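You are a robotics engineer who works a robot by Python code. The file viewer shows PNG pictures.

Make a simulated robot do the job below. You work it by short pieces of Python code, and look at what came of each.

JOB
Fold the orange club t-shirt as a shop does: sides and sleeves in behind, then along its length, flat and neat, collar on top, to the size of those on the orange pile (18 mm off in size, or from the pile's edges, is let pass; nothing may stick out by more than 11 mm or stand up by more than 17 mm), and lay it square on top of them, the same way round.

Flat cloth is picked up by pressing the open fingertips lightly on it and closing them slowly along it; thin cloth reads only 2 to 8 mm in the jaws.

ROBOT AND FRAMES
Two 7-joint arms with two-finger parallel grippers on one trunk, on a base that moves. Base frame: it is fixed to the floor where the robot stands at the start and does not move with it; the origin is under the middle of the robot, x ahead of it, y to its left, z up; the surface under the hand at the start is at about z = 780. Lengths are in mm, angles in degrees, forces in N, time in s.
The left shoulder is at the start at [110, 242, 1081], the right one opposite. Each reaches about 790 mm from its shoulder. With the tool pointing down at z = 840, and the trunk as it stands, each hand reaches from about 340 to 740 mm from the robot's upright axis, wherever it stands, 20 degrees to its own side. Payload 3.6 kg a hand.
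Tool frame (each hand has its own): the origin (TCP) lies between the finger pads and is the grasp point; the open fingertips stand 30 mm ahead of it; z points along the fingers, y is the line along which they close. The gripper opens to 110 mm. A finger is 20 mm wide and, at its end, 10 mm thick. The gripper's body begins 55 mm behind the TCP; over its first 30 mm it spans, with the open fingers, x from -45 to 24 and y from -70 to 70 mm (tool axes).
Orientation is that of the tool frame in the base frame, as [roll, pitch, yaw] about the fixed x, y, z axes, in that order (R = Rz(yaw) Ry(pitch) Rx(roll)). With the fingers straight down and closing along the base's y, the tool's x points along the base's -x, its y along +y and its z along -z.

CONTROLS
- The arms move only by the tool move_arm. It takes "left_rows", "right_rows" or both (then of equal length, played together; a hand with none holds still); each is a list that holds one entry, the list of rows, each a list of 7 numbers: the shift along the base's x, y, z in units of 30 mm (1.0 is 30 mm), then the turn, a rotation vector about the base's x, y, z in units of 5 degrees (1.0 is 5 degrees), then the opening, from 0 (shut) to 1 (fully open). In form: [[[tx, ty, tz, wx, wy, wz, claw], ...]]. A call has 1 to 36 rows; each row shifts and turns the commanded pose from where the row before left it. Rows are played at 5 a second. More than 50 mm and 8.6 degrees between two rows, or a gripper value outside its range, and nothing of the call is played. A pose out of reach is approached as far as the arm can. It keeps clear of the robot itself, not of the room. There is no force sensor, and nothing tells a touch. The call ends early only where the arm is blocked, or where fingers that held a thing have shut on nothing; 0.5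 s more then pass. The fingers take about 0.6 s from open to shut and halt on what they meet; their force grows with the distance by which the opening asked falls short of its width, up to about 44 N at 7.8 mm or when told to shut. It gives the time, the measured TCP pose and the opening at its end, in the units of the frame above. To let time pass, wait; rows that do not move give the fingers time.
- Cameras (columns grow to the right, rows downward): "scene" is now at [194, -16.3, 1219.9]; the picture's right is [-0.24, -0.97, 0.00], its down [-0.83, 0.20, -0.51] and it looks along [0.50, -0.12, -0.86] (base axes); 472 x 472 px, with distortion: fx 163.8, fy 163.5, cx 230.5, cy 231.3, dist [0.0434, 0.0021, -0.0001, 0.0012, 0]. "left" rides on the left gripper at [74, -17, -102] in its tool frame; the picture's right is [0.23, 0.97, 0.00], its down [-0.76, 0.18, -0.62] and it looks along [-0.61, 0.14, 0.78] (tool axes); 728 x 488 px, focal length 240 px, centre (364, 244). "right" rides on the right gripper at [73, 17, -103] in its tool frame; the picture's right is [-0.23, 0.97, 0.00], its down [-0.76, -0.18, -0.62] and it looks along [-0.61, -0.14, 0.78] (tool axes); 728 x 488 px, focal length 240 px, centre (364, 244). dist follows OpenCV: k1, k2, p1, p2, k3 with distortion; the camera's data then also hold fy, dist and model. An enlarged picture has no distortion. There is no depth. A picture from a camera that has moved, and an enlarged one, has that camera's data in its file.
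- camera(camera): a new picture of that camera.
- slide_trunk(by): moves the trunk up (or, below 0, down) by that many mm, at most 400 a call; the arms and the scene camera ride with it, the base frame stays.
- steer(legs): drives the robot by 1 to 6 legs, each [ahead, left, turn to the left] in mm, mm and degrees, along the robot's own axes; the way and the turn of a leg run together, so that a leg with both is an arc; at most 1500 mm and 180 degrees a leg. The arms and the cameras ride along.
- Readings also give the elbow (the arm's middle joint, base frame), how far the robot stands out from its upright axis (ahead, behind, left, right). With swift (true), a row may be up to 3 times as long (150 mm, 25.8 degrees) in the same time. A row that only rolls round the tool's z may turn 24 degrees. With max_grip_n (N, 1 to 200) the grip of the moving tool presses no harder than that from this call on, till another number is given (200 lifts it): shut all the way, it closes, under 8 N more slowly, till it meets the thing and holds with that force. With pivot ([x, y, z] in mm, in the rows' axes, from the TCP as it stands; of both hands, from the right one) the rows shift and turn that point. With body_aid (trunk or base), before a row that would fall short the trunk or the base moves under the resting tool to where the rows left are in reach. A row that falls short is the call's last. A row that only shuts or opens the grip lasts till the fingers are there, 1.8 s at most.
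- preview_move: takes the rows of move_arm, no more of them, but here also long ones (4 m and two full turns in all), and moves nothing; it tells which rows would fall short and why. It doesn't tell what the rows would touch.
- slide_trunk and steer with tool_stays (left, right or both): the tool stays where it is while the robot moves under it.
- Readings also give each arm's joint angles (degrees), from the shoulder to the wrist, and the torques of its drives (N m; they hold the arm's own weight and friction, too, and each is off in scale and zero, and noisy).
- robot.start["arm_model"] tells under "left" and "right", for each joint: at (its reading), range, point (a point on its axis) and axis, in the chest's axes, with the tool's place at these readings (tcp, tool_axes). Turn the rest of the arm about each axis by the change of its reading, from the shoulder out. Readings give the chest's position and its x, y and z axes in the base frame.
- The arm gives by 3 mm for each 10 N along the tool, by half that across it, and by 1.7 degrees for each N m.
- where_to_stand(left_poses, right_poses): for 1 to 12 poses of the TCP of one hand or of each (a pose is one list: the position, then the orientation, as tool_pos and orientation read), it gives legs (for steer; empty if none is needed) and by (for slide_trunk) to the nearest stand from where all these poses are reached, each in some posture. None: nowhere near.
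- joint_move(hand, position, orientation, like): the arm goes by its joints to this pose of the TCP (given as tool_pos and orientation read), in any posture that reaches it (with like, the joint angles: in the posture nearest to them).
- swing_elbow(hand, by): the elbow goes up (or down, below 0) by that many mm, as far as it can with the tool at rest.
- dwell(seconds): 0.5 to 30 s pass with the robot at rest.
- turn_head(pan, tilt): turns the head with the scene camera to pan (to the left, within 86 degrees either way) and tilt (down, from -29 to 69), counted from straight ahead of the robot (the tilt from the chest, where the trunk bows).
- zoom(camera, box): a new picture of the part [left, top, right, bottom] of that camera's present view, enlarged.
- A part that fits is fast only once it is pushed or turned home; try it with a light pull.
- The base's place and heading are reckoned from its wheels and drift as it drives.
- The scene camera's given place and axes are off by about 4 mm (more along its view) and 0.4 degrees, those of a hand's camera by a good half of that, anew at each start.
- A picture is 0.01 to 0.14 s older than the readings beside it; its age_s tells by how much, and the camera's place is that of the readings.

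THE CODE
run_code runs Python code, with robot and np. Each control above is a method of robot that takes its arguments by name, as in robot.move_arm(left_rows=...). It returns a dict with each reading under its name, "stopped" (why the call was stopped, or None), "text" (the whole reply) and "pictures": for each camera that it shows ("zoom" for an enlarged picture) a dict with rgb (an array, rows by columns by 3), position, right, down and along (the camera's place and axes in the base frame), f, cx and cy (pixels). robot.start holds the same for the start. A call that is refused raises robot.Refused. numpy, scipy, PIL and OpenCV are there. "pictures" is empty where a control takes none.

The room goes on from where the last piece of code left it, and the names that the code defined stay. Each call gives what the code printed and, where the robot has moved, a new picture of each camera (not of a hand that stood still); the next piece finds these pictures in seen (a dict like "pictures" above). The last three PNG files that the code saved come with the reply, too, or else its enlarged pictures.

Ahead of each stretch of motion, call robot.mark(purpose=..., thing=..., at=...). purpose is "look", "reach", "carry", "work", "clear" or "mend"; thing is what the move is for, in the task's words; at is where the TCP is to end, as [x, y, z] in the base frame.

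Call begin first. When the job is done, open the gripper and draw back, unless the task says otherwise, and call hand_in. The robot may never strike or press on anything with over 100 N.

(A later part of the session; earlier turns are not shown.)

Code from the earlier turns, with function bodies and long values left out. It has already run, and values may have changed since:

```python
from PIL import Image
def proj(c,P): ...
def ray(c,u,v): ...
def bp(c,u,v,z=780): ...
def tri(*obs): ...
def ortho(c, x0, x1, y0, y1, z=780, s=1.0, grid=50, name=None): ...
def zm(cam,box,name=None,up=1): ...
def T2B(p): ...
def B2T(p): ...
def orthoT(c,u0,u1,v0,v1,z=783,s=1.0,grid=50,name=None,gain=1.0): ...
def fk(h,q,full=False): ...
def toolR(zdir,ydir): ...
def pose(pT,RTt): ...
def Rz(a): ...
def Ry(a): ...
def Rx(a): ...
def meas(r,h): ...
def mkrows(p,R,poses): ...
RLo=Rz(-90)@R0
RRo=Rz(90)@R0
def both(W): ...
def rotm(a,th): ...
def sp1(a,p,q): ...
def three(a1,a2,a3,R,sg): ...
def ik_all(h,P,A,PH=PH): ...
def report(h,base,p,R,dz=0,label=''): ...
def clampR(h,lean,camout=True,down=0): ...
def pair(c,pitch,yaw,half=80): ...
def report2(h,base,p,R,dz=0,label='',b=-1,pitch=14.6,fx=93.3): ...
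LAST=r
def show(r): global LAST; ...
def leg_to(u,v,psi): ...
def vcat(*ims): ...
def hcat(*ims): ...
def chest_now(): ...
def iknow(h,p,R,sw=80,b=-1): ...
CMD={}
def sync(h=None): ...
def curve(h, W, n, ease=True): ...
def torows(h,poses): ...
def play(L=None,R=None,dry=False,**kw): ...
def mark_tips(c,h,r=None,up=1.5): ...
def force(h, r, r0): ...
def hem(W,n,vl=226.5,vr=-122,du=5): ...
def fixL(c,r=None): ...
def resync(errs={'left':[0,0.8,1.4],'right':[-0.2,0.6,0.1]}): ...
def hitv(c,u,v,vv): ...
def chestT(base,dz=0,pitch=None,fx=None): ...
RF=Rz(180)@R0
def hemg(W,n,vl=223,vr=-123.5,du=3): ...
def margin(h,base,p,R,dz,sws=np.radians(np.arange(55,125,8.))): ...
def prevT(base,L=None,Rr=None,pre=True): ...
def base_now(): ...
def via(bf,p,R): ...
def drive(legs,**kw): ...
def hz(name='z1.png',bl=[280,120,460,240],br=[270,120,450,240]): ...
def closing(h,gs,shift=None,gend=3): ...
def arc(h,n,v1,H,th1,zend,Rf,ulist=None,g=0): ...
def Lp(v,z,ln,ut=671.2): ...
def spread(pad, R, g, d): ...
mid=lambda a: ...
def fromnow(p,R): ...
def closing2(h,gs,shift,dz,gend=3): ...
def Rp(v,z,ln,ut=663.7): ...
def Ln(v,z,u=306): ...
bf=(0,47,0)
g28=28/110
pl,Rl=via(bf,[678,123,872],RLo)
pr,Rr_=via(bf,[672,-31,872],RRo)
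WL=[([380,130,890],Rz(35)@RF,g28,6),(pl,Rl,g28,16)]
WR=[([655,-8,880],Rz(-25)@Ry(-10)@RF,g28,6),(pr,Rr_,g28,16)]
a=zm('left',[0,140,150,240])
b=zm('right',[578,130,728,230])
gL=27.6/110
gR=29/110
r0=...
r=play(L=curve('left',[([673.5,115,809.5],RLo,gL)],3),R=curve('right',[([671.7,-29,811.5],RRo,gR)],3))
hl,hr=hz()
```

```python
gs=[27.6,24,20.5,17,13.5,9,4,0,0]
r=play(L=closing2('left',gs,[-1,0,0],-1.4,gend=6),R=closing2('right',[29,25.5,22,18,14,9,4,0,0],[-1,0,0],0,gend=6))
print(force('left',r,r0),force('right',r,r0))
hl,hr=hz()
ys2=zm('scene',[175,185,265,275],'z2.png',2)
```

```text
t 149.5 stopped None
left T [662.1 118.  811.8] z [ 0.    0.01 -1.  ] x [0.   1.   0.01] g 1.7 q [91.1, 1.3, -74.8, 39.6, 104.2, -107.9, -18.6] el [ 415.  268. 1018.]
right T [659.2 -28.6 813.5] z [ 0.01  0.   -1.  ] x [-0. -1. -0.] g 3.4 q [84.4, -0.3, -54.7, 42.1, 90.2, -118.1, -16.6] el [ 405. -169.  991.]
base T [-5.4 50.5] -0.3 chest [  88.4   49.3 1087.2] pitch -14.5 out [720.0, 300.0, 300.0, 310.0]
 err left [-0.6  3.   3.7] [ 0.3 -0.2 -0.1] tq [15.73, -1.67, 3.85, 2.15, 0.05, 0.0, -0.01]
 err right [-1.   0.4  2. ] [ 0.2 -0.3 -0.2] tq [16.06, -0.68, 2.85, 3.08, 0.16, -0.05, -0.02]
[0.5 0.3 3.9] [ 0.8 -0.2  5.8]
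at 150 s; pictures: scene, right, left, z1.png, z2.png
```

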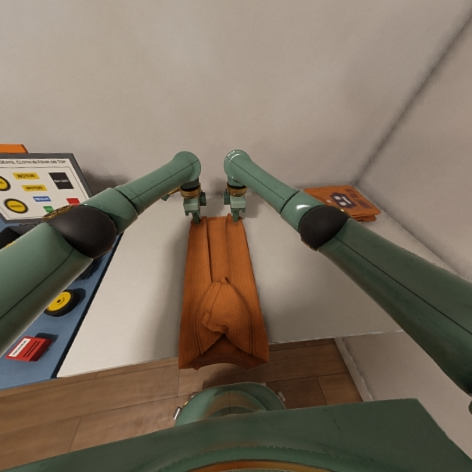

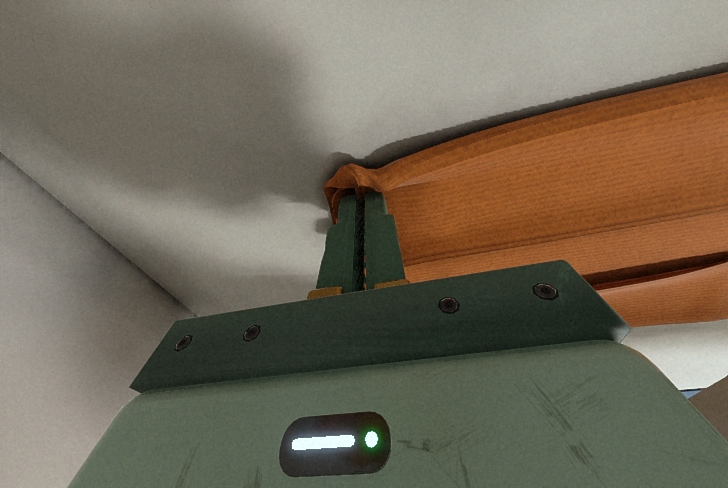

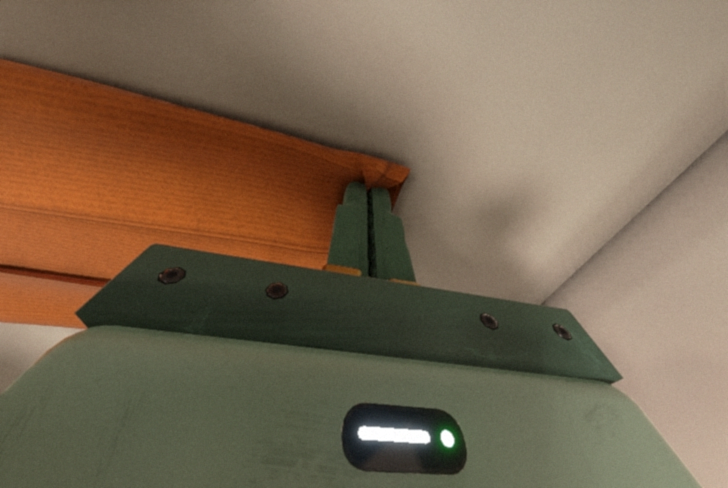

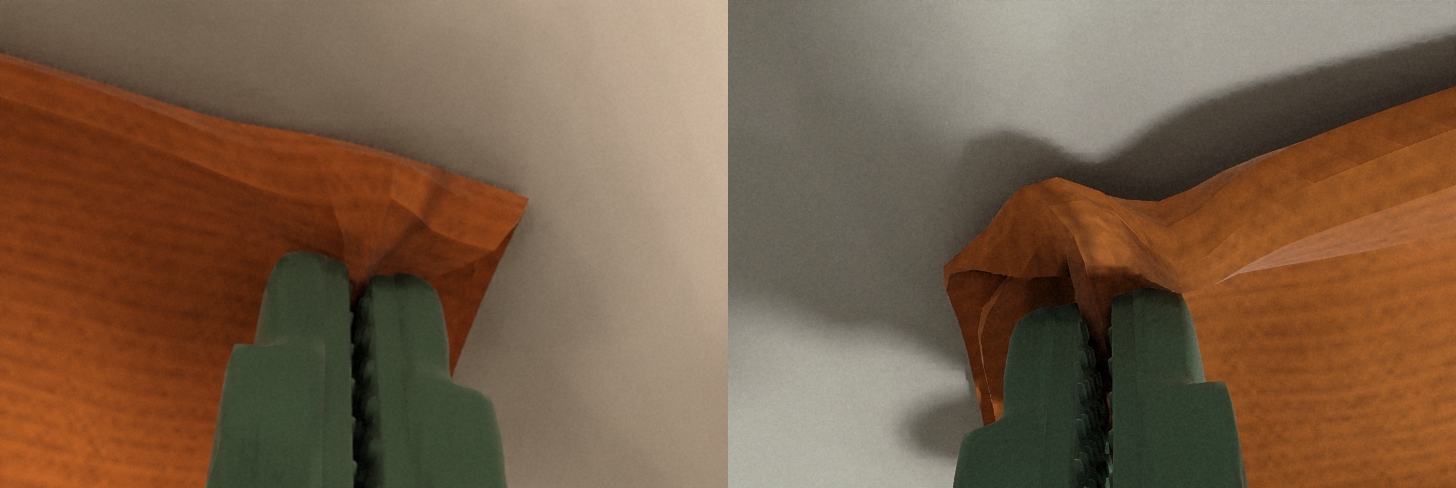

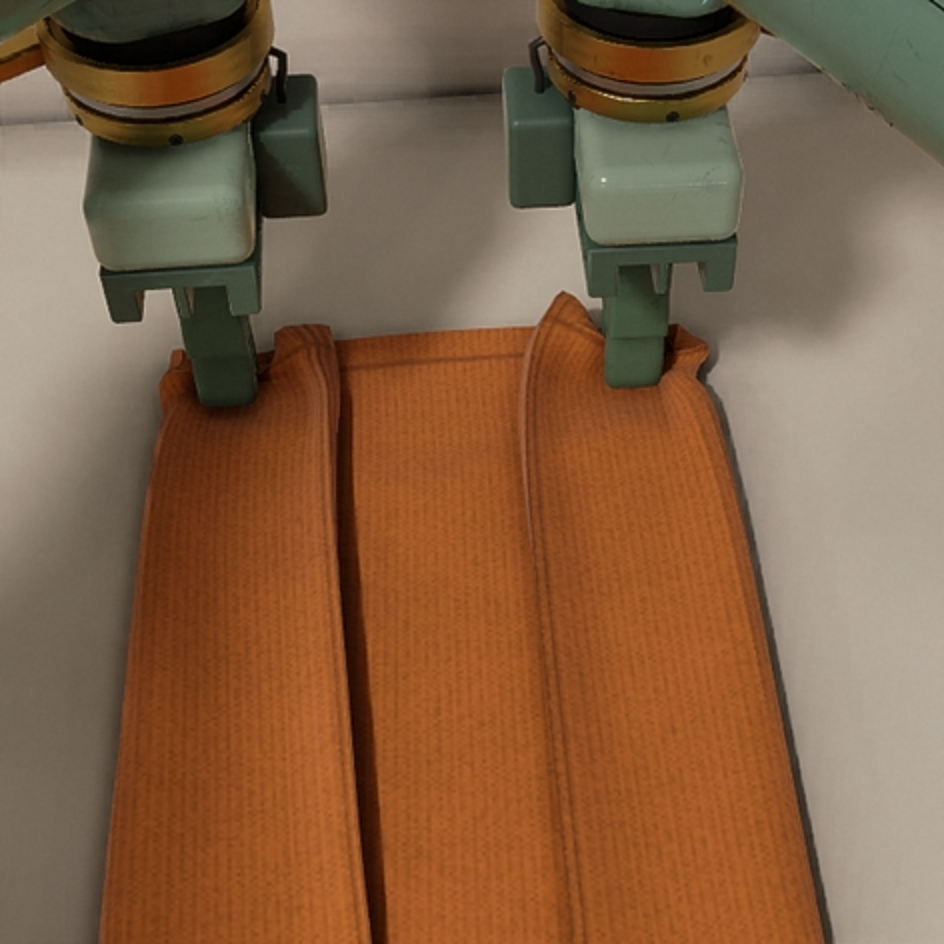

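```python
robot.mark(purpose='mend',thing='hem corners of the folded strip',at=list(T2B([671,135,813])))
g30=30/110
Rb=lambda B,t:Ry(t)@B
WL=[([663,115,814],RLo,0,1),([675,115,818],RLo,g30,4),([674,118,830],RLo,g30,6),([672,131,832],RLo,g30,8)]
WR=[([661,-29,816.5],RRo,0,1),([673,-29,820],RRo,g30,4),([672,-32,832],RRo,g30,6),([670,-45,834],RRo,g30,8)]
r=play(L=curve('left',WL,8,ease=False),R=curve('right',WR,8,ease=False))
hl=fixL(zm('left',[280,120,460,240]));hr=zm('right',[270,120,450,240])
hcat(Image.fromarray(hl['rgb']),Image.fromarray(hr['rgb'])).save('z1.png')
a=orthoT(hl,640,720,60,170,z=788,s=5,grid=10,gain=1.3);b=orthoT(hr,640,720,-80,30,z=788,s=5,grid=10,gain=1.3)
hcat(a,b).save('o1.png')
ys2=zm('scene',[175,185,265,275],'z2.png',2)
```

```text
t 151.5 stopped None
left T [671.5 134.1 834. ] z [ 0. -0. -1.] x [0. 1. 0.] g 30.0 q [93.1, 2.5, -72.8, 38.7, 105.9, -111.0, -19.5] el [ 418.  276. 1029.]
right T [668.7 -44.6 834.6] z [ 0.  0. -1.] x [-0. -1. -0.] g 30.0 q [86.6, 0.6, -52.9, 40.8, 91.8, -120.9, -17.4] el [ 409. -174. 1003.]
base T [-5.4 50.5] -0.3 chest [  89.3   49.4 1087.3] pitch -14.6 out [730.0, 300.0, 300.0, 310.0]
 err left [-0.5  3.1  2. ] [-0.  -0.1 -0.1] tq [18.31, -1.56, 4.65, 2.32, 0.02, -0.07, -0.05]
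 err right [-1.3  0.4  0.6] [ 0.2 -0.2 -0.2] tq [18.97, -0.82, 3.54, 3.64, 0.06, -0.01, 0.01]
at 152 s; pictures: scene, right, left, z1.png, o1.png, z2.png
```

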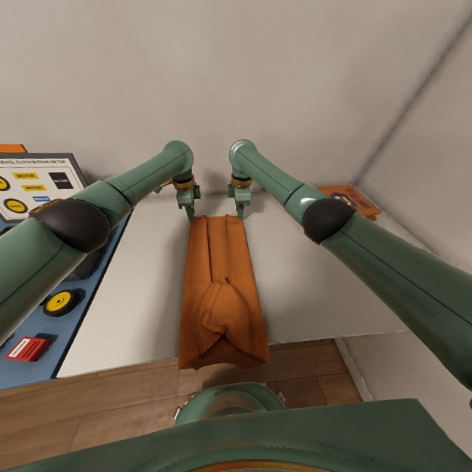

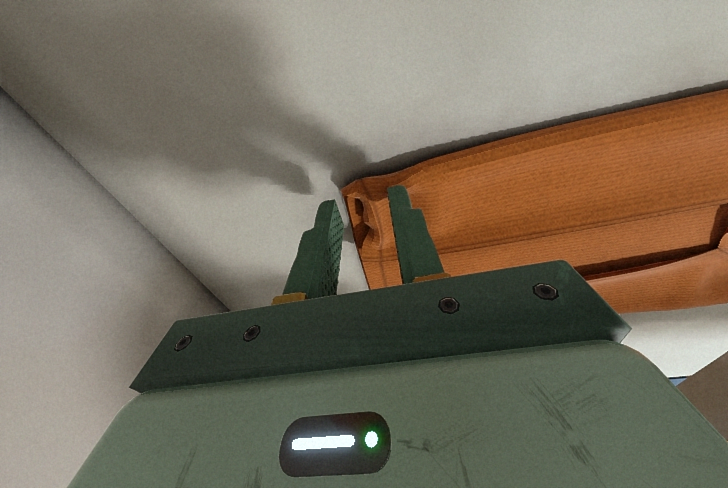

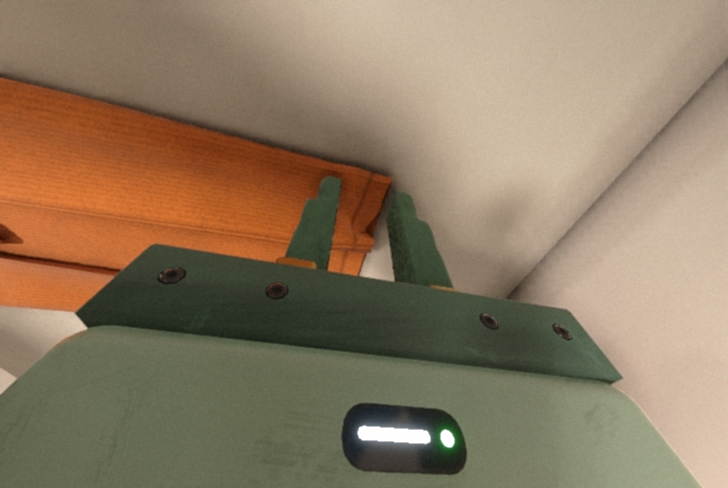

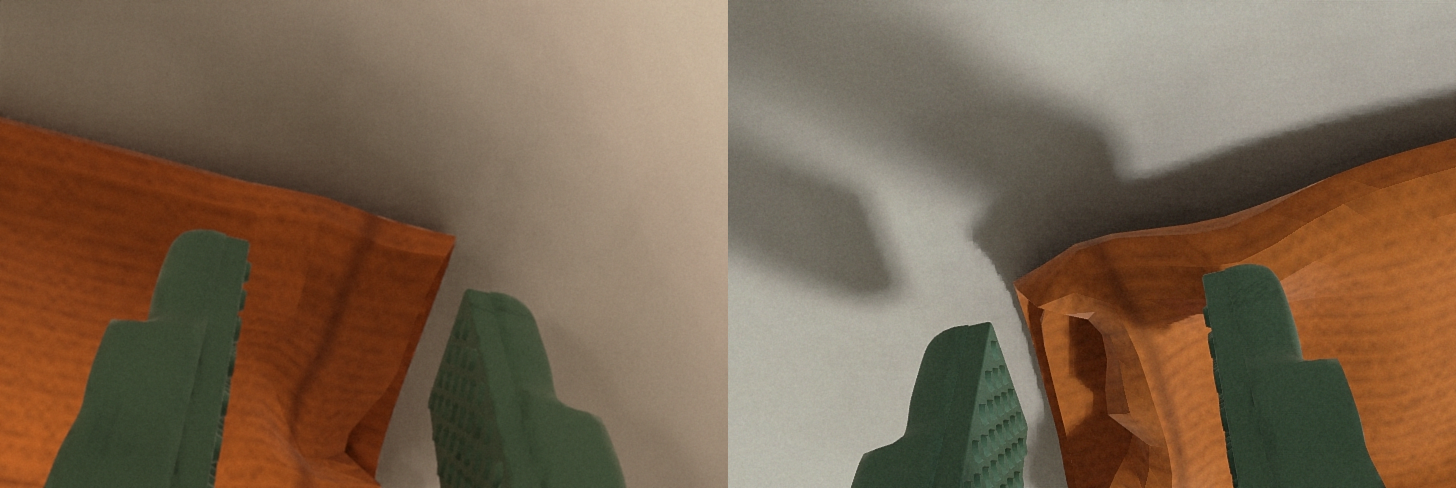

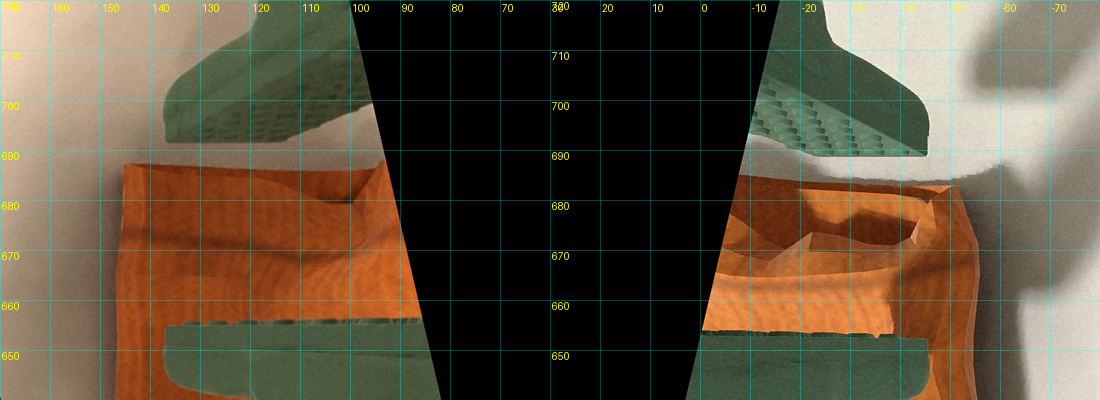

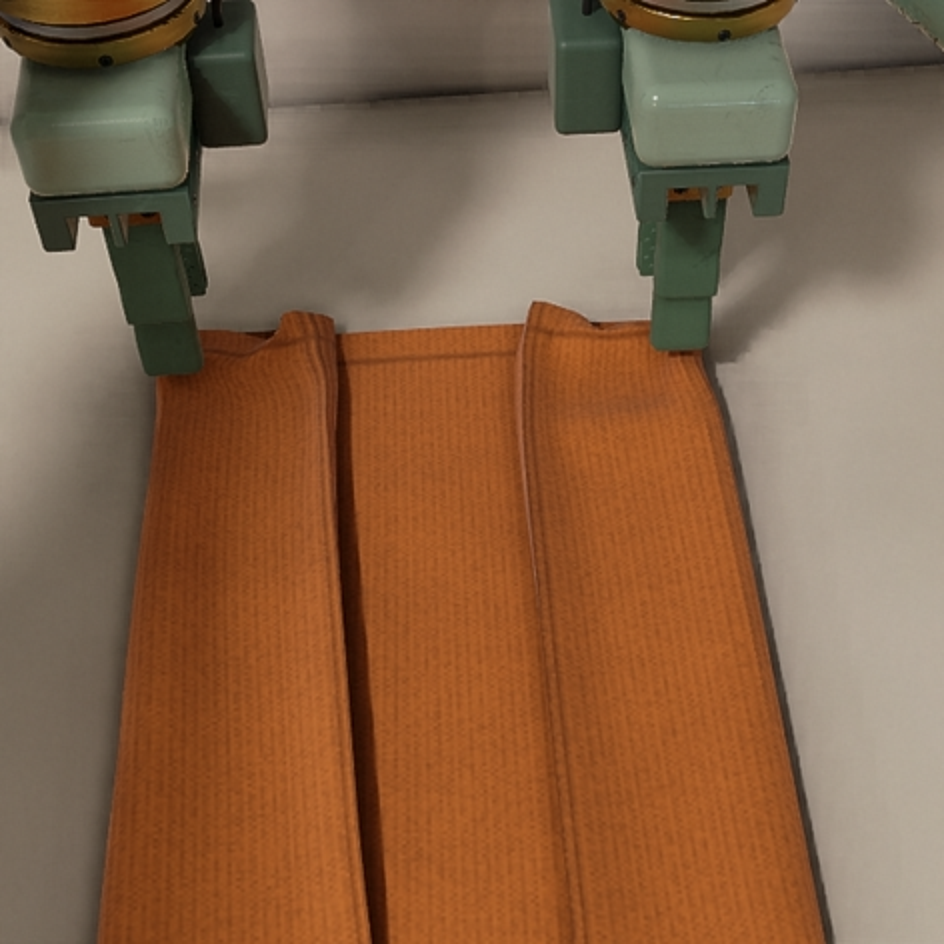

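```python
r0=play(L=curve('left',[([665,134.5,822],RLo,g30)],3),R=curve('right',[([662,-46.5,824],RRo,g30)],3))
r=play(L=curve('left',[([665,134.5,807.3],RLo,g30)],4),R=curve('right',[([662,-46.5,811],RRo,g30)],4))
print(force('left',r,r0),force('right',r,r0))
hl,hr=hz()
```

```text
t 152.6 stopped None
left T [664.5 137.6 823.7] z [ 0. -0. -1.] x [0. 1. 0.] g 30.0 q [91.4, 4.9, -73.2, 43.5, 105.5, -110.6, -17.4] el [ 416.  289. 1020.]
right T [661.  -45.7 824.1] z [ 0.  0. -1.] x [-0. -1. -0.] g 30.0 q [84.3, 2.3, -53.2, 45.1, 92.1, -121.6, -15.2] el [ 406. -183.  991.]
base T [-5.4 50.5] -0.3 chest [  89.3   49.3 1087.3] pitch -14.6 out [720.0, 300.0, 320.0, 310.0]
 err left [-0.5  3.1  1.7] [-0.  -0.1 -0.1] tq [17.88, -1.18, 5.0, 2.12, -0.03, -0.07, -0.05]
 err right [-1.   0.8  0.1] [ 0.2 -0.1 -0.2] tq [18.61, -0.34, 3.71, 4.24, 0.11, -0.1, 0.03]
t 153.8 stopped None
left T [664.3 136.5 811.5] z [ 0. -0. -1.] x [ 0.  1. -0.] g 29.8 q [90.3, 4.2, -73.2, 41.9, 103.8, -108.6, -19.3] el [ 414.  284. 1014.]
right T [660.9 -45.8 813.1] z [ 0.    0.01 -1.  ] x [-0.   -1.   -0.01] g 30.0 q [83.7, 1.8, -53.5, 43.5, 90.4, -119.3, -17.3] el [ 404. -180.  988.]
base T [-5.4 50.5] -0.3 chest [  88.4   49.2 1087.5] pitch -14.5 out [720.0, 300.0, 310.0, 310.0]
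 err left [-0.7  2.   4.2] [-0.1 -0.2 -0.1] tq [15.3, -1.12, 3.75, 1.87, 0.0, -0.08, -0.01]
 err right [-1.1  0.7  2.1] [ 0.3 -0.  -0.2] tq [17.0, -1.03, 2.89, 2.75, -0.07, 0.03, -0.02]
[0.3 0.1 4.6] [-1.8 -0.3  4.8]
at 154 s; pictures: scene, right, left, z1.png
```

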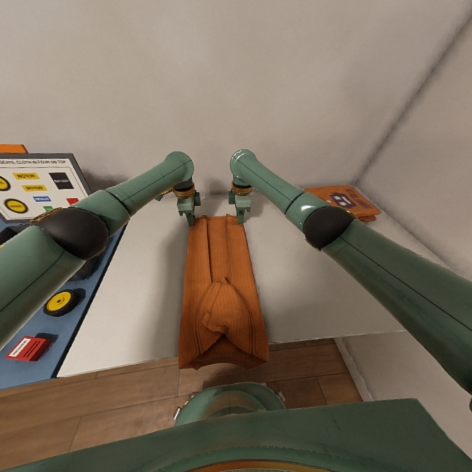

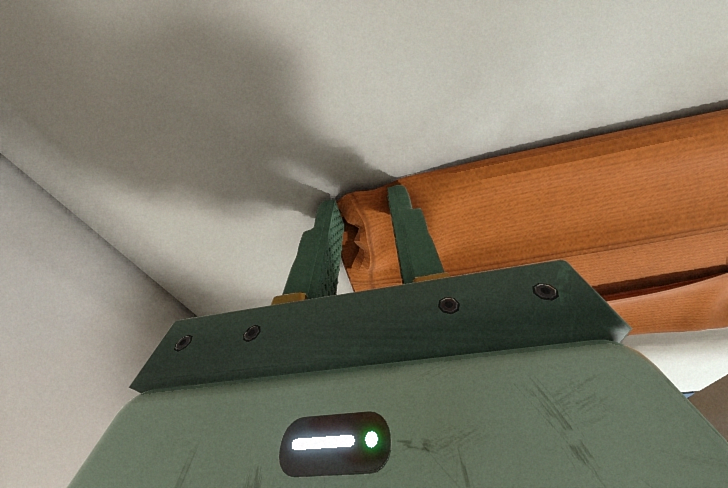

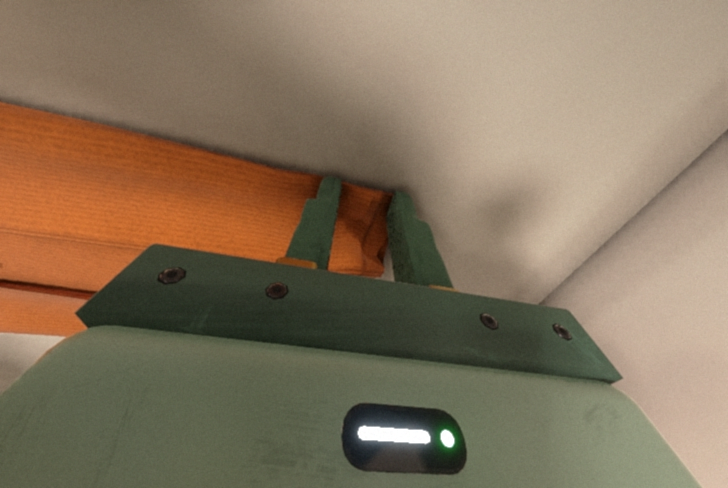

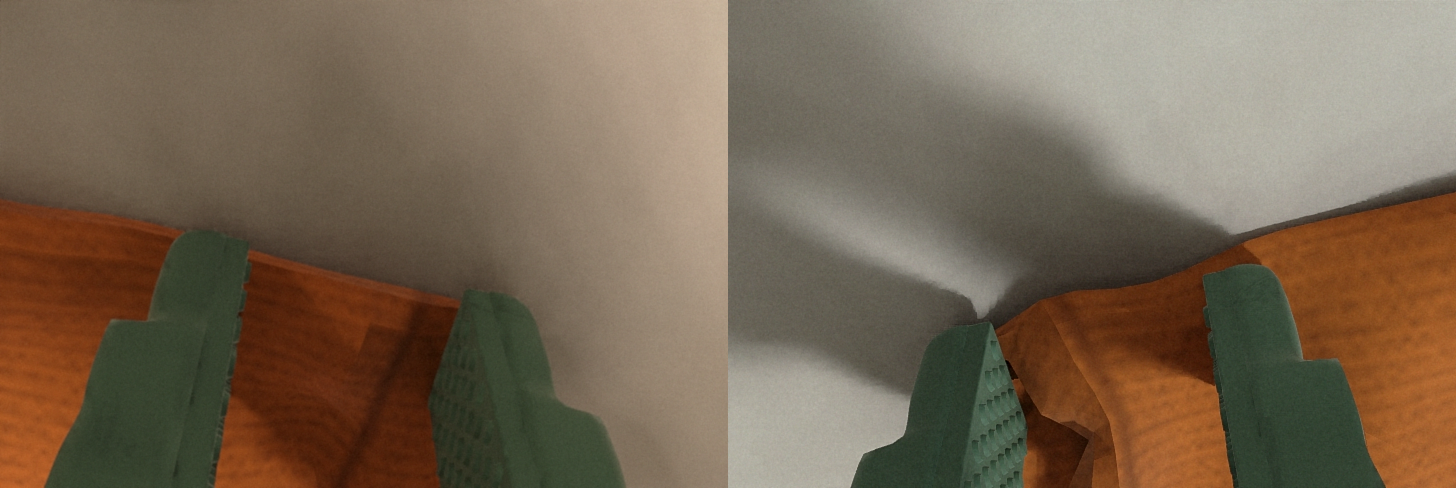

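```python
def pinch_tilt(h,B,gs,t0,t1,dz=0,gend=6):
    p,R,g0=CMD[h];pad=p+30*R[:,2]-np.array([g0*110/2,0,0])+[0,0,dz];out=[]
    for i,g in enumerate(gs):
        t=t0+(t1-t0)*i/(len(gs)-1);Q=Ry(t)@B
        out.append((spread(pad,Q,max(g,gend),[1,0,0]),Q,g/110))
    return out
gs=[30,30,26.5,23,19.5,16,12.5,8,3,0,0]
r=play(L=pinch_tilt('left',RLo,gs,1,2.5,-0.3),R=pinch_tilt('right',RRo,gs,2.5,4,-0.3))
print(force('left',r,r0),force('right',r,r0))
hl,hr=hz()
ys2=zm('scene',[175,185,265,275],'z2.png',2)
```

```text
t 156.5 stopped None
left T [653.9 137.  811.5] z [-0.03  0.   -1.  ] x [0. 1. 0.] g 2.6 q [89.9, 5.1, -73.0, 44.0, 106.4, -112.0, -16.4] el [ 415.  289. 1012.]
right T [651.5 -45.1 813.4] z [-0.07 -0.   -1.  ] x [-0. -1.  0.] g 3.8 q [84.2, 0.6, -52.6, 41.1, 93.9, -123.9, -15.5] el [ 405. -174.  991.]
base T [-5.4 50.5] -0.3 chest [  88.7   49.  1087.4] pitch -14.5 out [720.0, 300.0, 320.0, 310.0]
 err left [-0.4  2.5  4.7] [ 0.1 -0.5 -0.1] tq [14.63, -0.97, 3.69, 2.07, 0.07, -0.21, -0.05]
 err right [-0.6  1.4  3. ] [-0.1 -0.1 -0.1] tq [15.28, -0.47, 2.57, 3.26, 0.31, -0.1, 0.06]
[ 1.6 -0.3  4.9] [ 1.6 -0.3  5.4]
at 156 s; pictures: scene, right, left, z1.png, z2.png
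```

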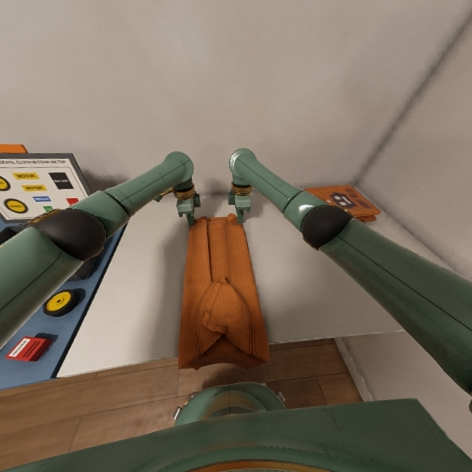

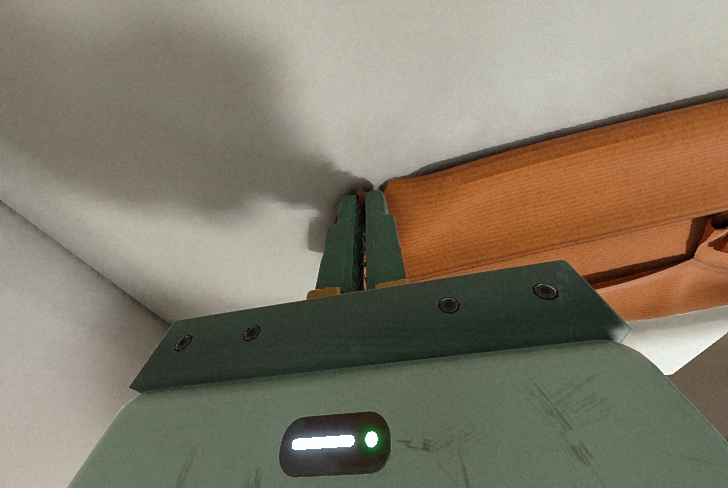

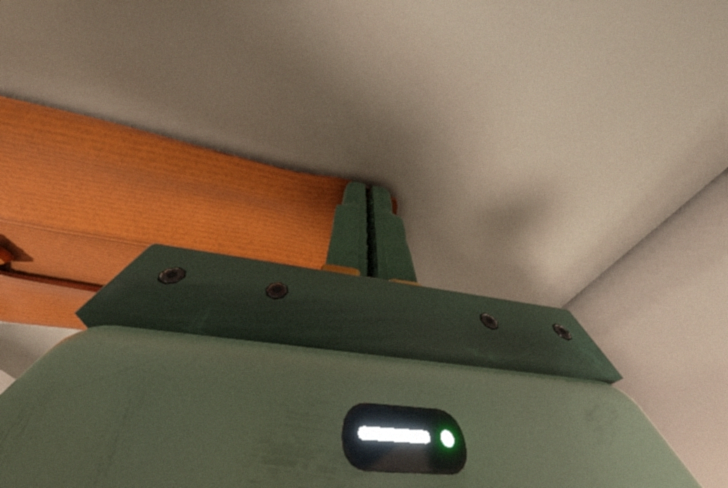

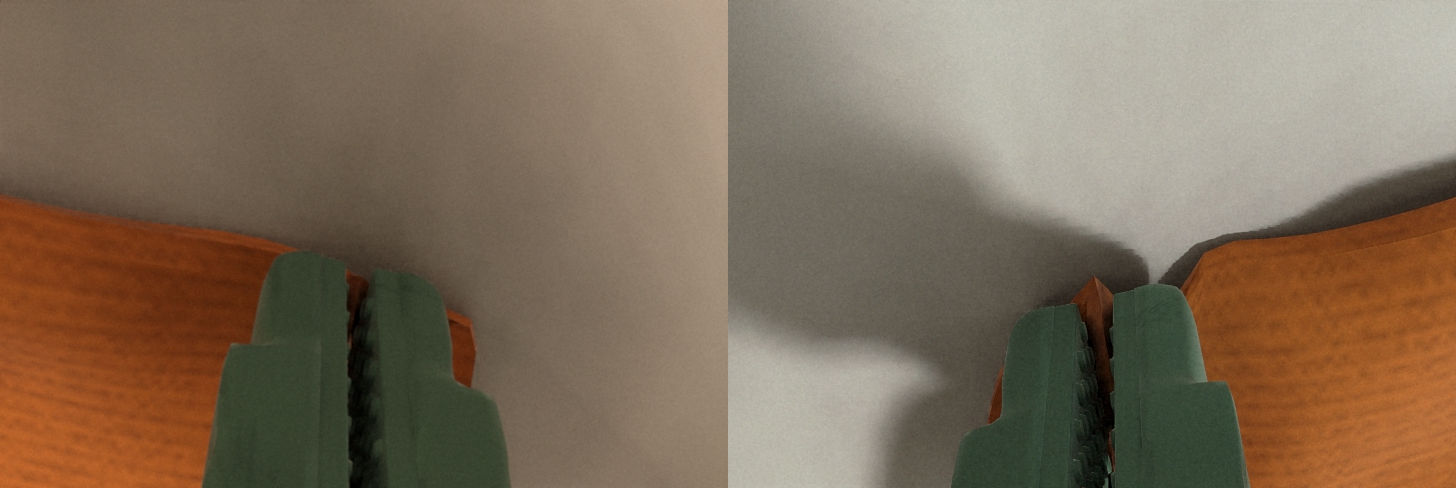

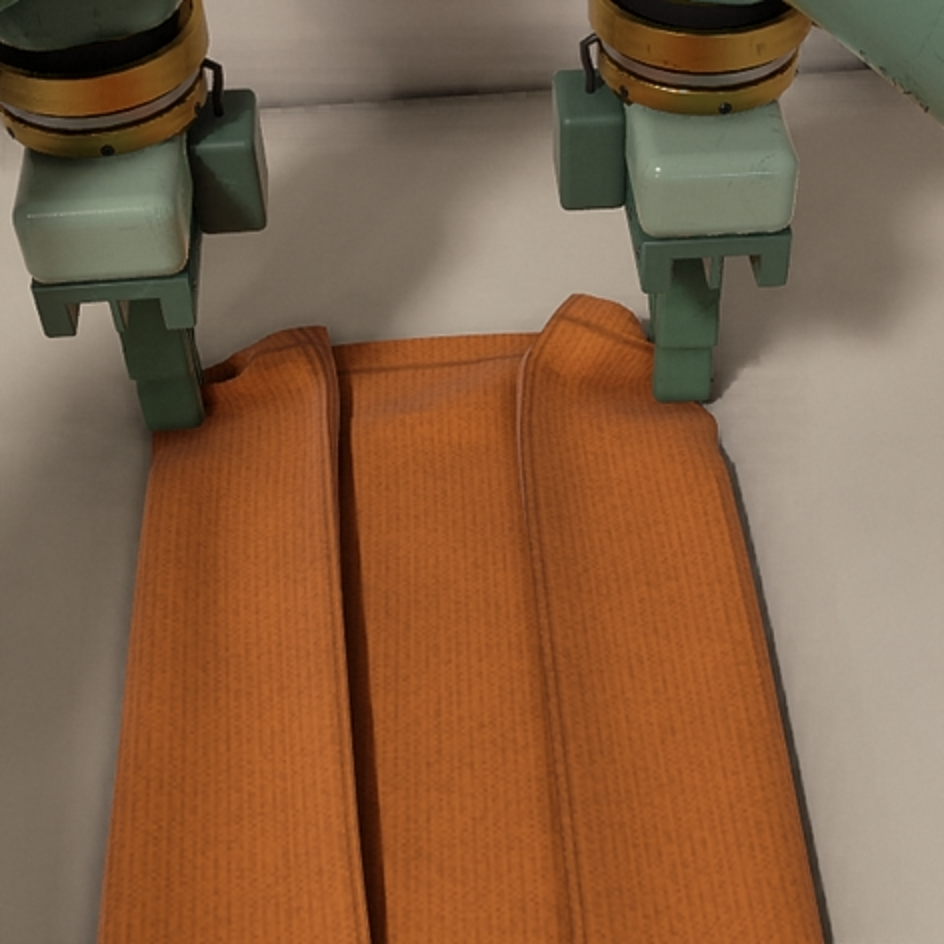

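```python
def hp(W,n,vl=134.5,vr=-46,ease=True):
    # W: (tip u, tip z, forward pitch[, time])
    out={}
    for key,h,B,v,du,dz in (('L','left',RLo,vl,1.2,-1.8),('R','right',RRo,vr,-1.2,0)):
        K=[]
        for w in W:
            Q=Ry(-w[2])@B;K.append((np.array([w[0]+du,v,w[1]+dz])-30*Q[:,2],Q,0)+tuple(w[3:]))
        out[key]=curve(h,K,n,ease)
    return out
robot.mark(purpose='work',thing='hem of the orange t-shirt (fold along its length)',at=list(T2B([215,134,800])))
r=play(**hp([(647,815,0),(622,860,8)],8))
hl,hr=hz(bl=[240,100,510,280],br=[230,100,500,280])
ys2=zm('scene',[165,160,275,270],'z2.png',2)
```

```text
t 158.6 stopped None
left T [618.1 137.6 889.9] z [ 0.14 -0.   -0.99] x [0. 1. 0.] g 2.4 q [95.9, 18.6, -77.0, 77.0, 111.1, -114.8, 4.4] el [ 411.  362. 1044.]
right T [615.5 -45.5 889.1] z [ 0.14 -0.   -0.99] x [-0. -1.  0.] g 3.6 q [82.9, 13.5, -55.5, 77.7, 105.4, -135.6, 10.6] el [ 400. -243.  984.]
base T [-5.4 50.5] -0.3 chest [  89.1   49.4 1087.7] pitch -14.5 out [670.0, 300.0, 390.0, 370.0]
 err left [-1.   3.1  2. ] [ 0.   0.2 -0. ] tq [16.6, -1.05, 7.5, 1.39, -0.11, -0.14, -0.05]
 err right [-1.1  0.5 -0.6] [-0.   0.  -0.2] tq [18.12, -0.91, 5.77, 2.87, -0.02, -0.03, -0.02]
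at 159 s; pictures: scene, right, left, z1.png, z2.png
```

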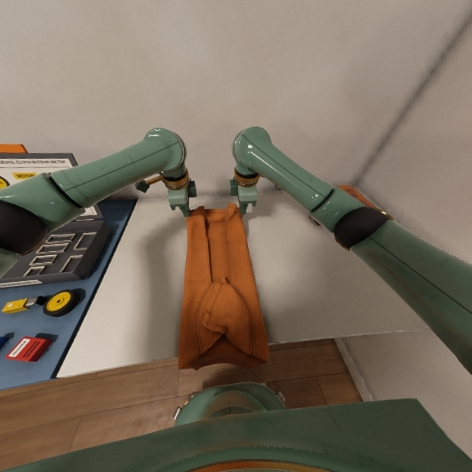

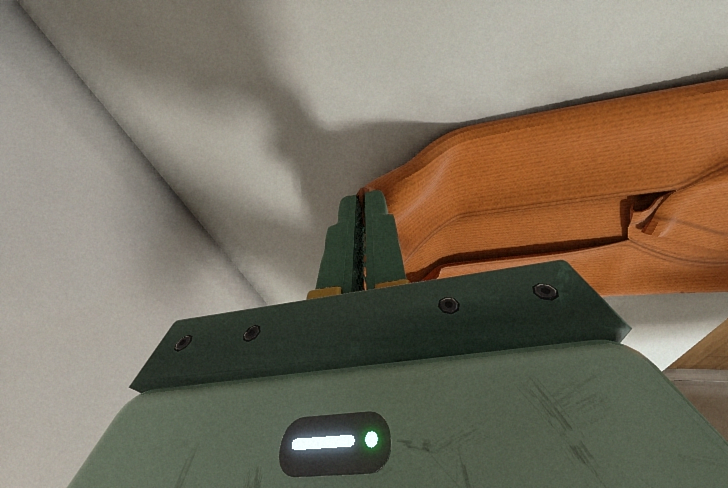

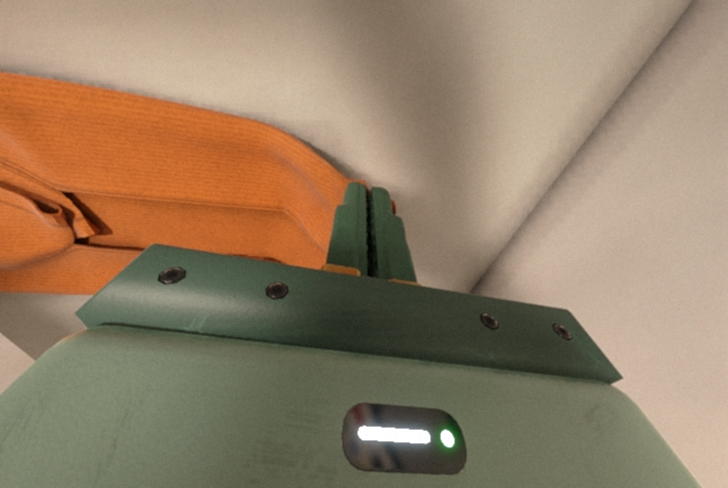

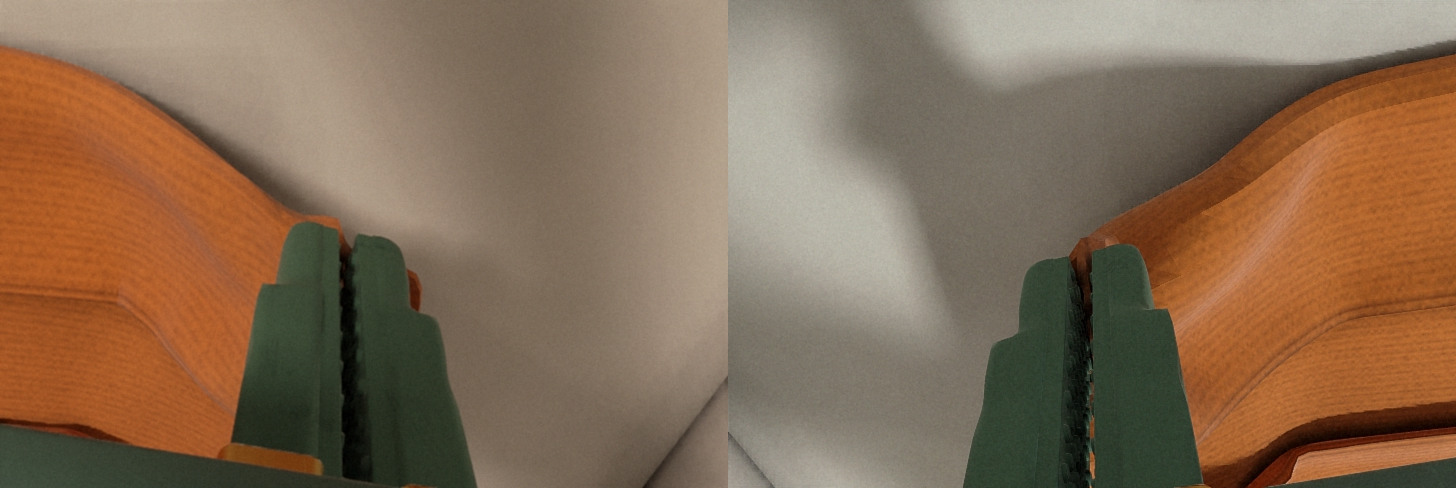

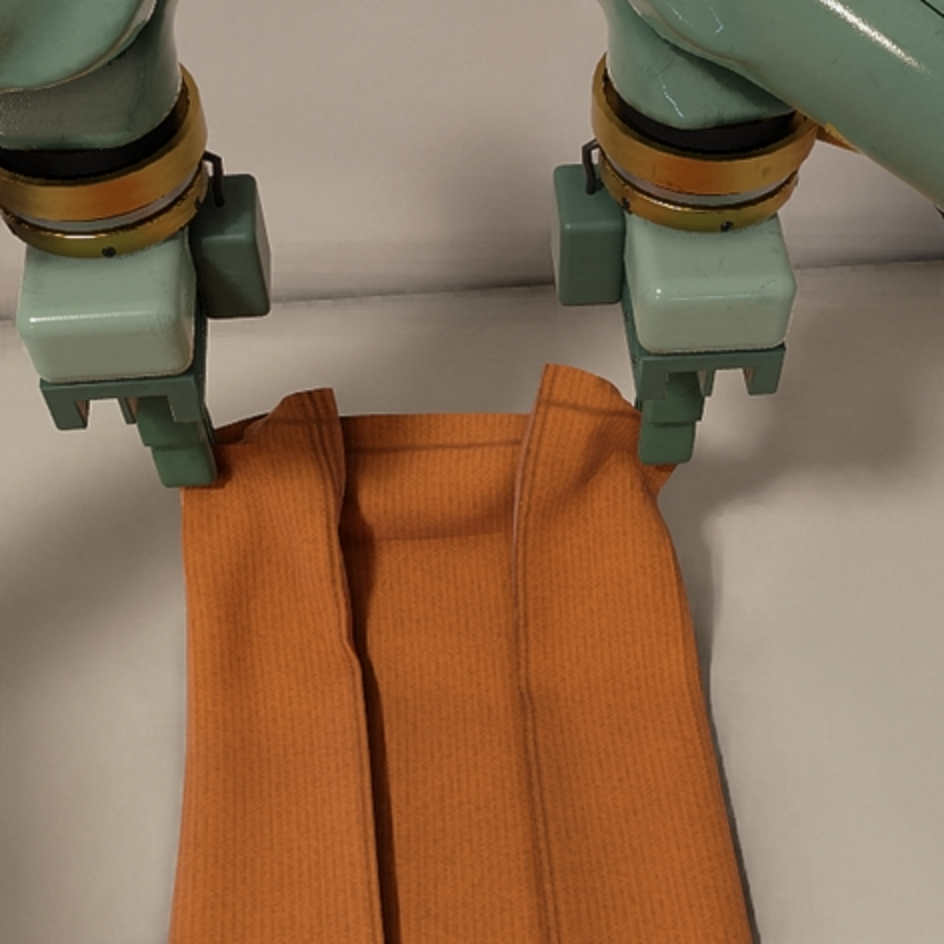

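```python
r=play(**hp([(560,920,18),(472,968,32)],10))
if r:
    r=drive([leg_to(-290,50,-0.3)],tool_stays='both')
    ys2=zm('scene',[150,150,290,290],'z2.png',2)
```

```text
t 161.3 stopped None
left T [456.6 137.7 992.9] z [ 0.53 -0.   -0.85] x [ 0.  1. -0.] g 2.4 q [116.0, 31.1, -85.5, 132.1, 113.4, -119.9, 50.3] el [ 385.  425. 1142.]
right T [454.4 -45.8 993.5] z [ 0.53 -0.   -0.85] x [-0. -1.  0.] g 3.6 q [103.4, 29.6, -73.0, 132.4, 120.5, -138.3, 57.3] el [ 391. -324. 1086.]
base T [-5.4 50.5] -0.3 chest [  89.    49.4 1088. ] pitch -14.5 out [480.0, 300.0, 440.0, 440.0]
 err left [-0.7  3.2  1.3] [-0.1 -0.2  0. ] tq [11.97, -0.14, 7.05, -1.52, -0.51, -0.35, -0.06]
 err right [-0.5  0.2  0.1] [-0.1  0.  -0. ] tq [12.76, -0.15, 6.48, -1.23, -0.38, -0.37, -0.04]
t 167.7 stopped None
left T [452.7 134.9 993.5] z [ 0.53 -0.01 -0.85] x [ 0.01  1.   -0.  ] g 2.4 q [103.3, 9.8, -70.3, 56.2, 85.9, -98.4, -16.5] el [ 134.  314. 1085.]
right T [449.4 -47.7 994. ] z [ 0.53 -0.   -0.85] x [-0. -1.  0.] g 3.6 q [94.9, 5.1, -50.4, 56.7, 73.1, -109.2, -18.9] el [ 128. -201. 1048.]
base T [-289.6   50.7] -0.5 chest [-199.5   49.1 1086.5] pitch -14.6 out [770.0, 320.0, 350.0, 330.0]
at 168 s; pictures: scene, right, left, z2.png
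```

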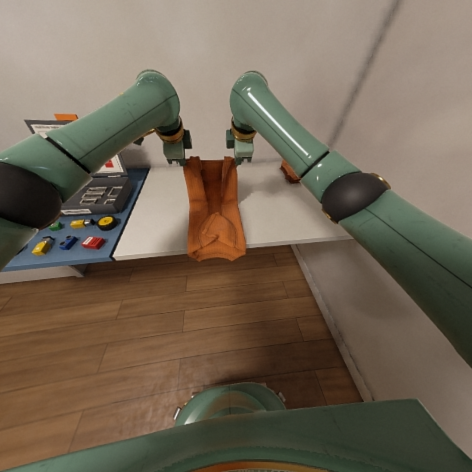

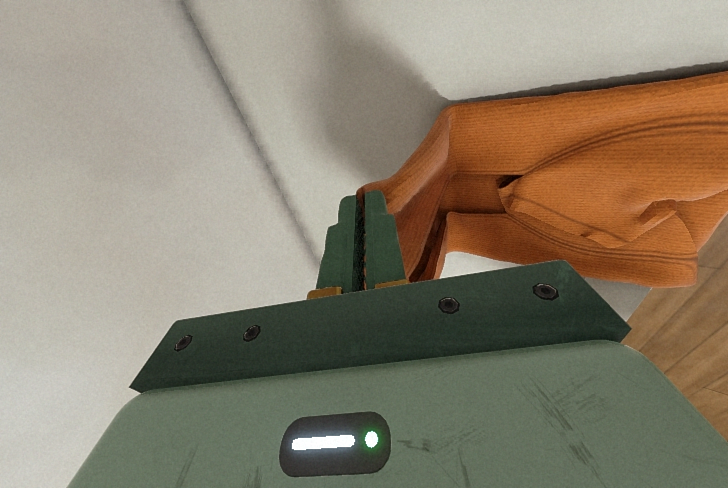

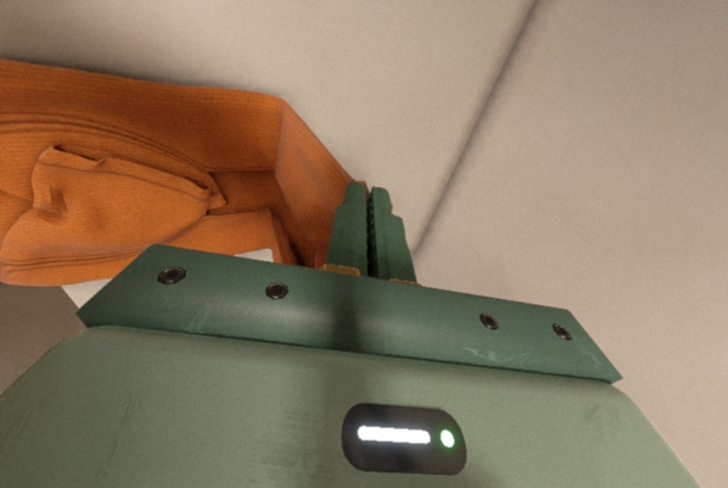

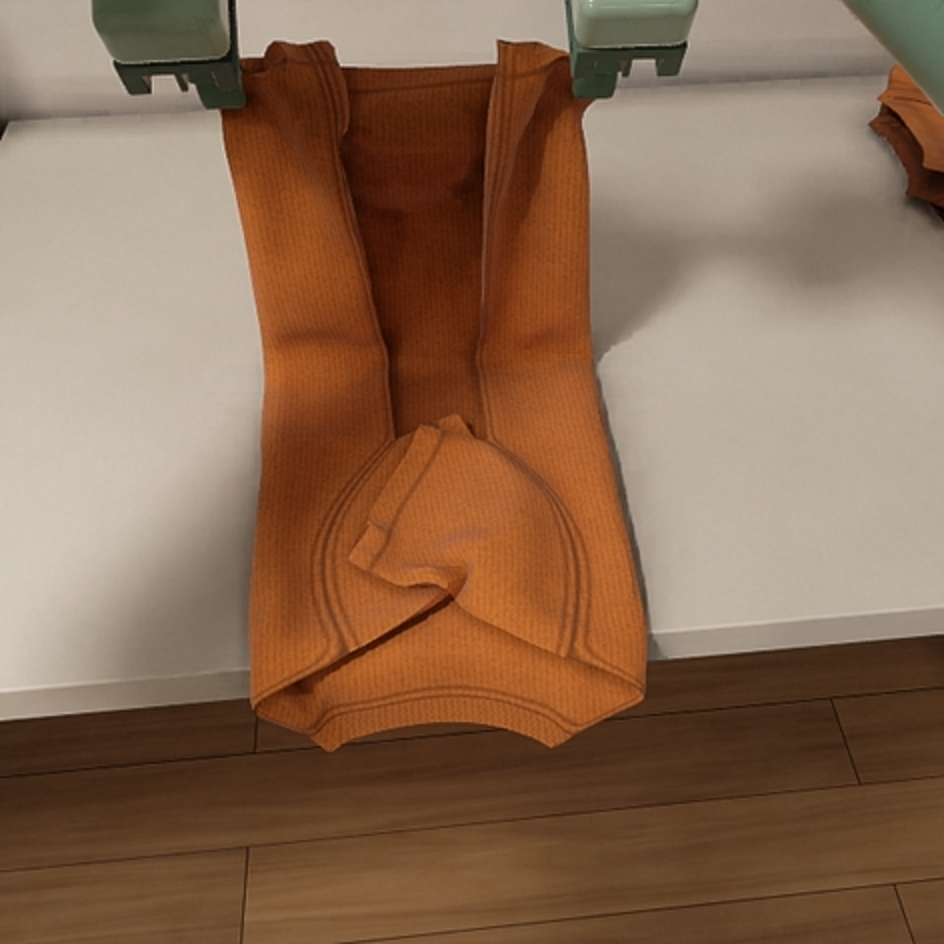

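```python
import inspect
from PIL import Image
cs=robot.camera(camera='scene')['pictures']['scene']
cl=robot.camera(camera='left')['pictures']['left']
cr=robot.camera(camera='right')['pictures']['right']
Image.fromarray(cs['rgb']).resize((944,944),Image.LANCZOS).save('s.png')
Image.fromarray(cl['rgb']).save('l.png');Image.fromarray(cr['rgb']).save('r.png')
print(LAST['text'])
```

```text
clock: 167.7
left_tool_pos: [472.4, 3.2, 993.5]
left_orientation: [148.0, 0.2, 73.5]
left_grip_width: 2.4
left_joint angles: [103.3, 9.8, -70.3, 56.2, 85.9, -98.4, -16.5]
left_joint torques: [17.89, 0.25, 5.91, 2.3, -0.5, 0.08, 0.03]
left_elbow: [215.9, 264.1, 1085.0]
right_tool_pos: [418.2, -171.2, 994.0]
right_orientation: [-148.1, 0.0, -106.4]
right_grip_width: 3.6
right_joint angles: [94.9, 5.1, -50.4, 56.7, 73.1, -109.2, -18.9]
right_joint torques: [19.26, -0.58, 4.46, 3.37, -0.38, 0.25, -0.03]
right_elbow: [66.8, -228.9, 1047.9]
trunk travel left (down, up): [-200.0, 563.0]
robot x, y, heading: [-264.0, 129.5, -16.7]
stands out: [770.0, 320.0, 350.0, 330.0]
chest position: [-177.9, 102.8, 1086.5]
chest axes: [[0.9266, -0.2791, -0.2521], [0.2884, 0.9575, 0.0001], [0.2413, -0.0728, 0.9677]]
head pan, tilt: [-6.0, 48.1]
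at 168 s; pictures: s.png, l.png, r.png
```

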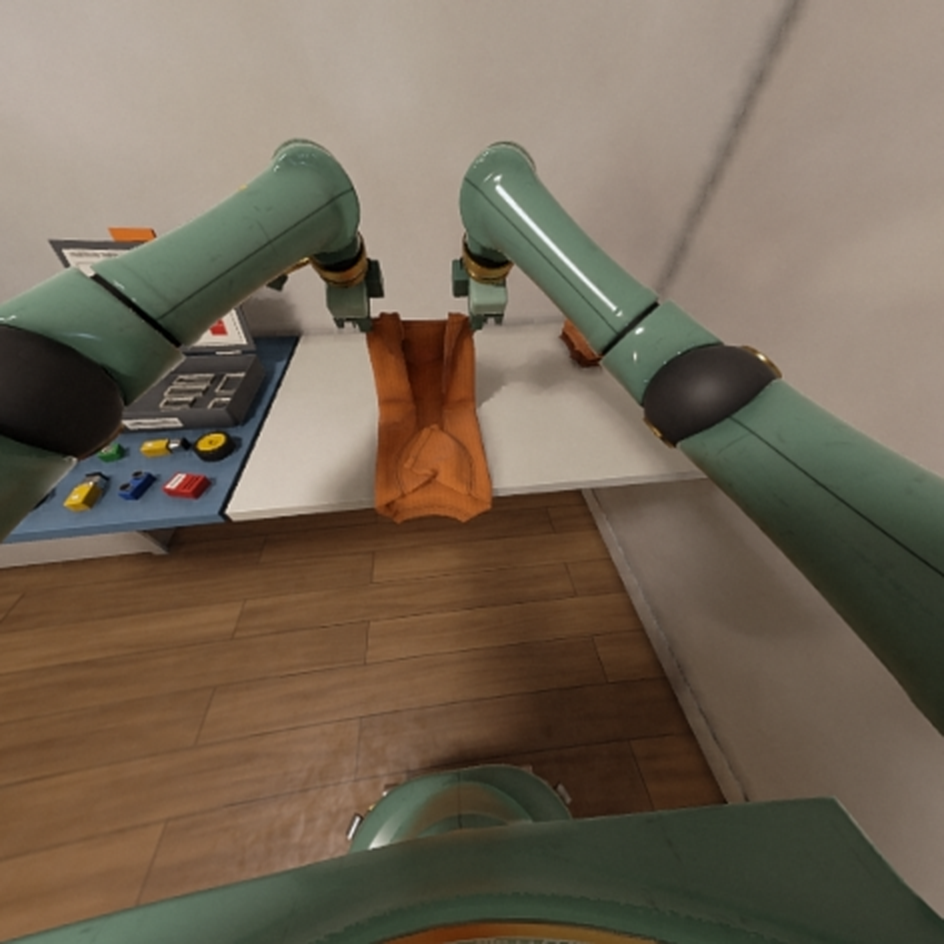

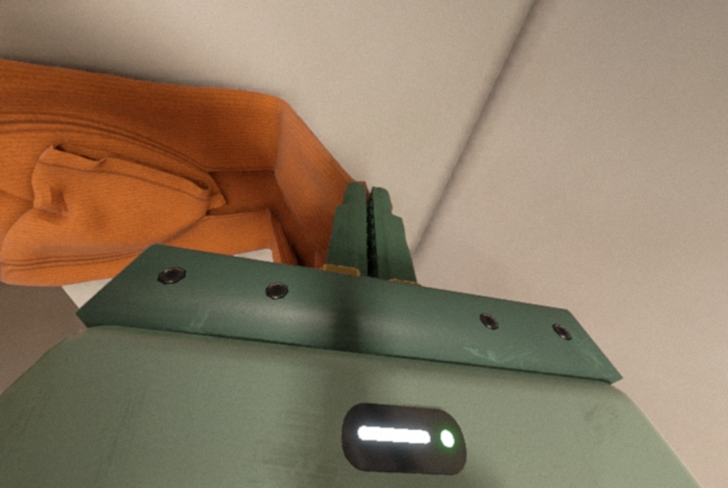

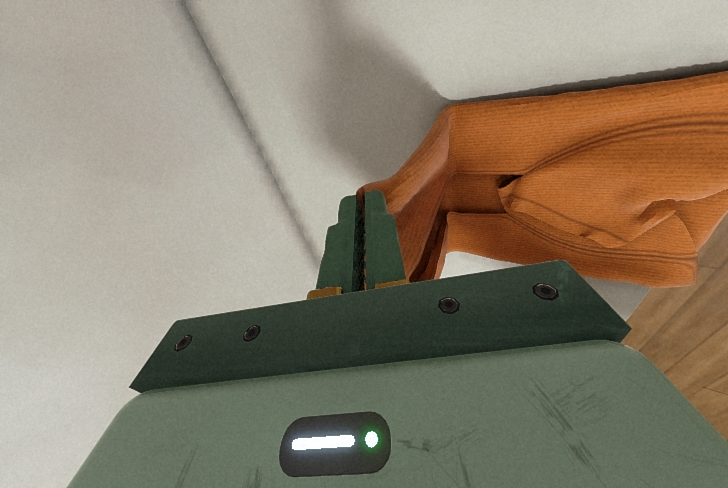

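```python
zs=zm('scene',[160,140,270,275],'z1.png')
a=orthoT(fixL(cl),200,520,-100,200,z=786,s=2,grid=25)
b=orthoT(cr,200,520,-100,200,z=786,s=2,grid=25)
c=orthoT(zs,200,520,-100,200,z=786,s=2,grid=25)
hcat(a,c,b).save('o.png')
hz('z2.png',[240,60,460,280],[300,60,520,280])
print(zs['rgb'].shape)
```

```text
(472, 472, 3)
at 168 s; pictures: z1.png, o.png, z2.png
```

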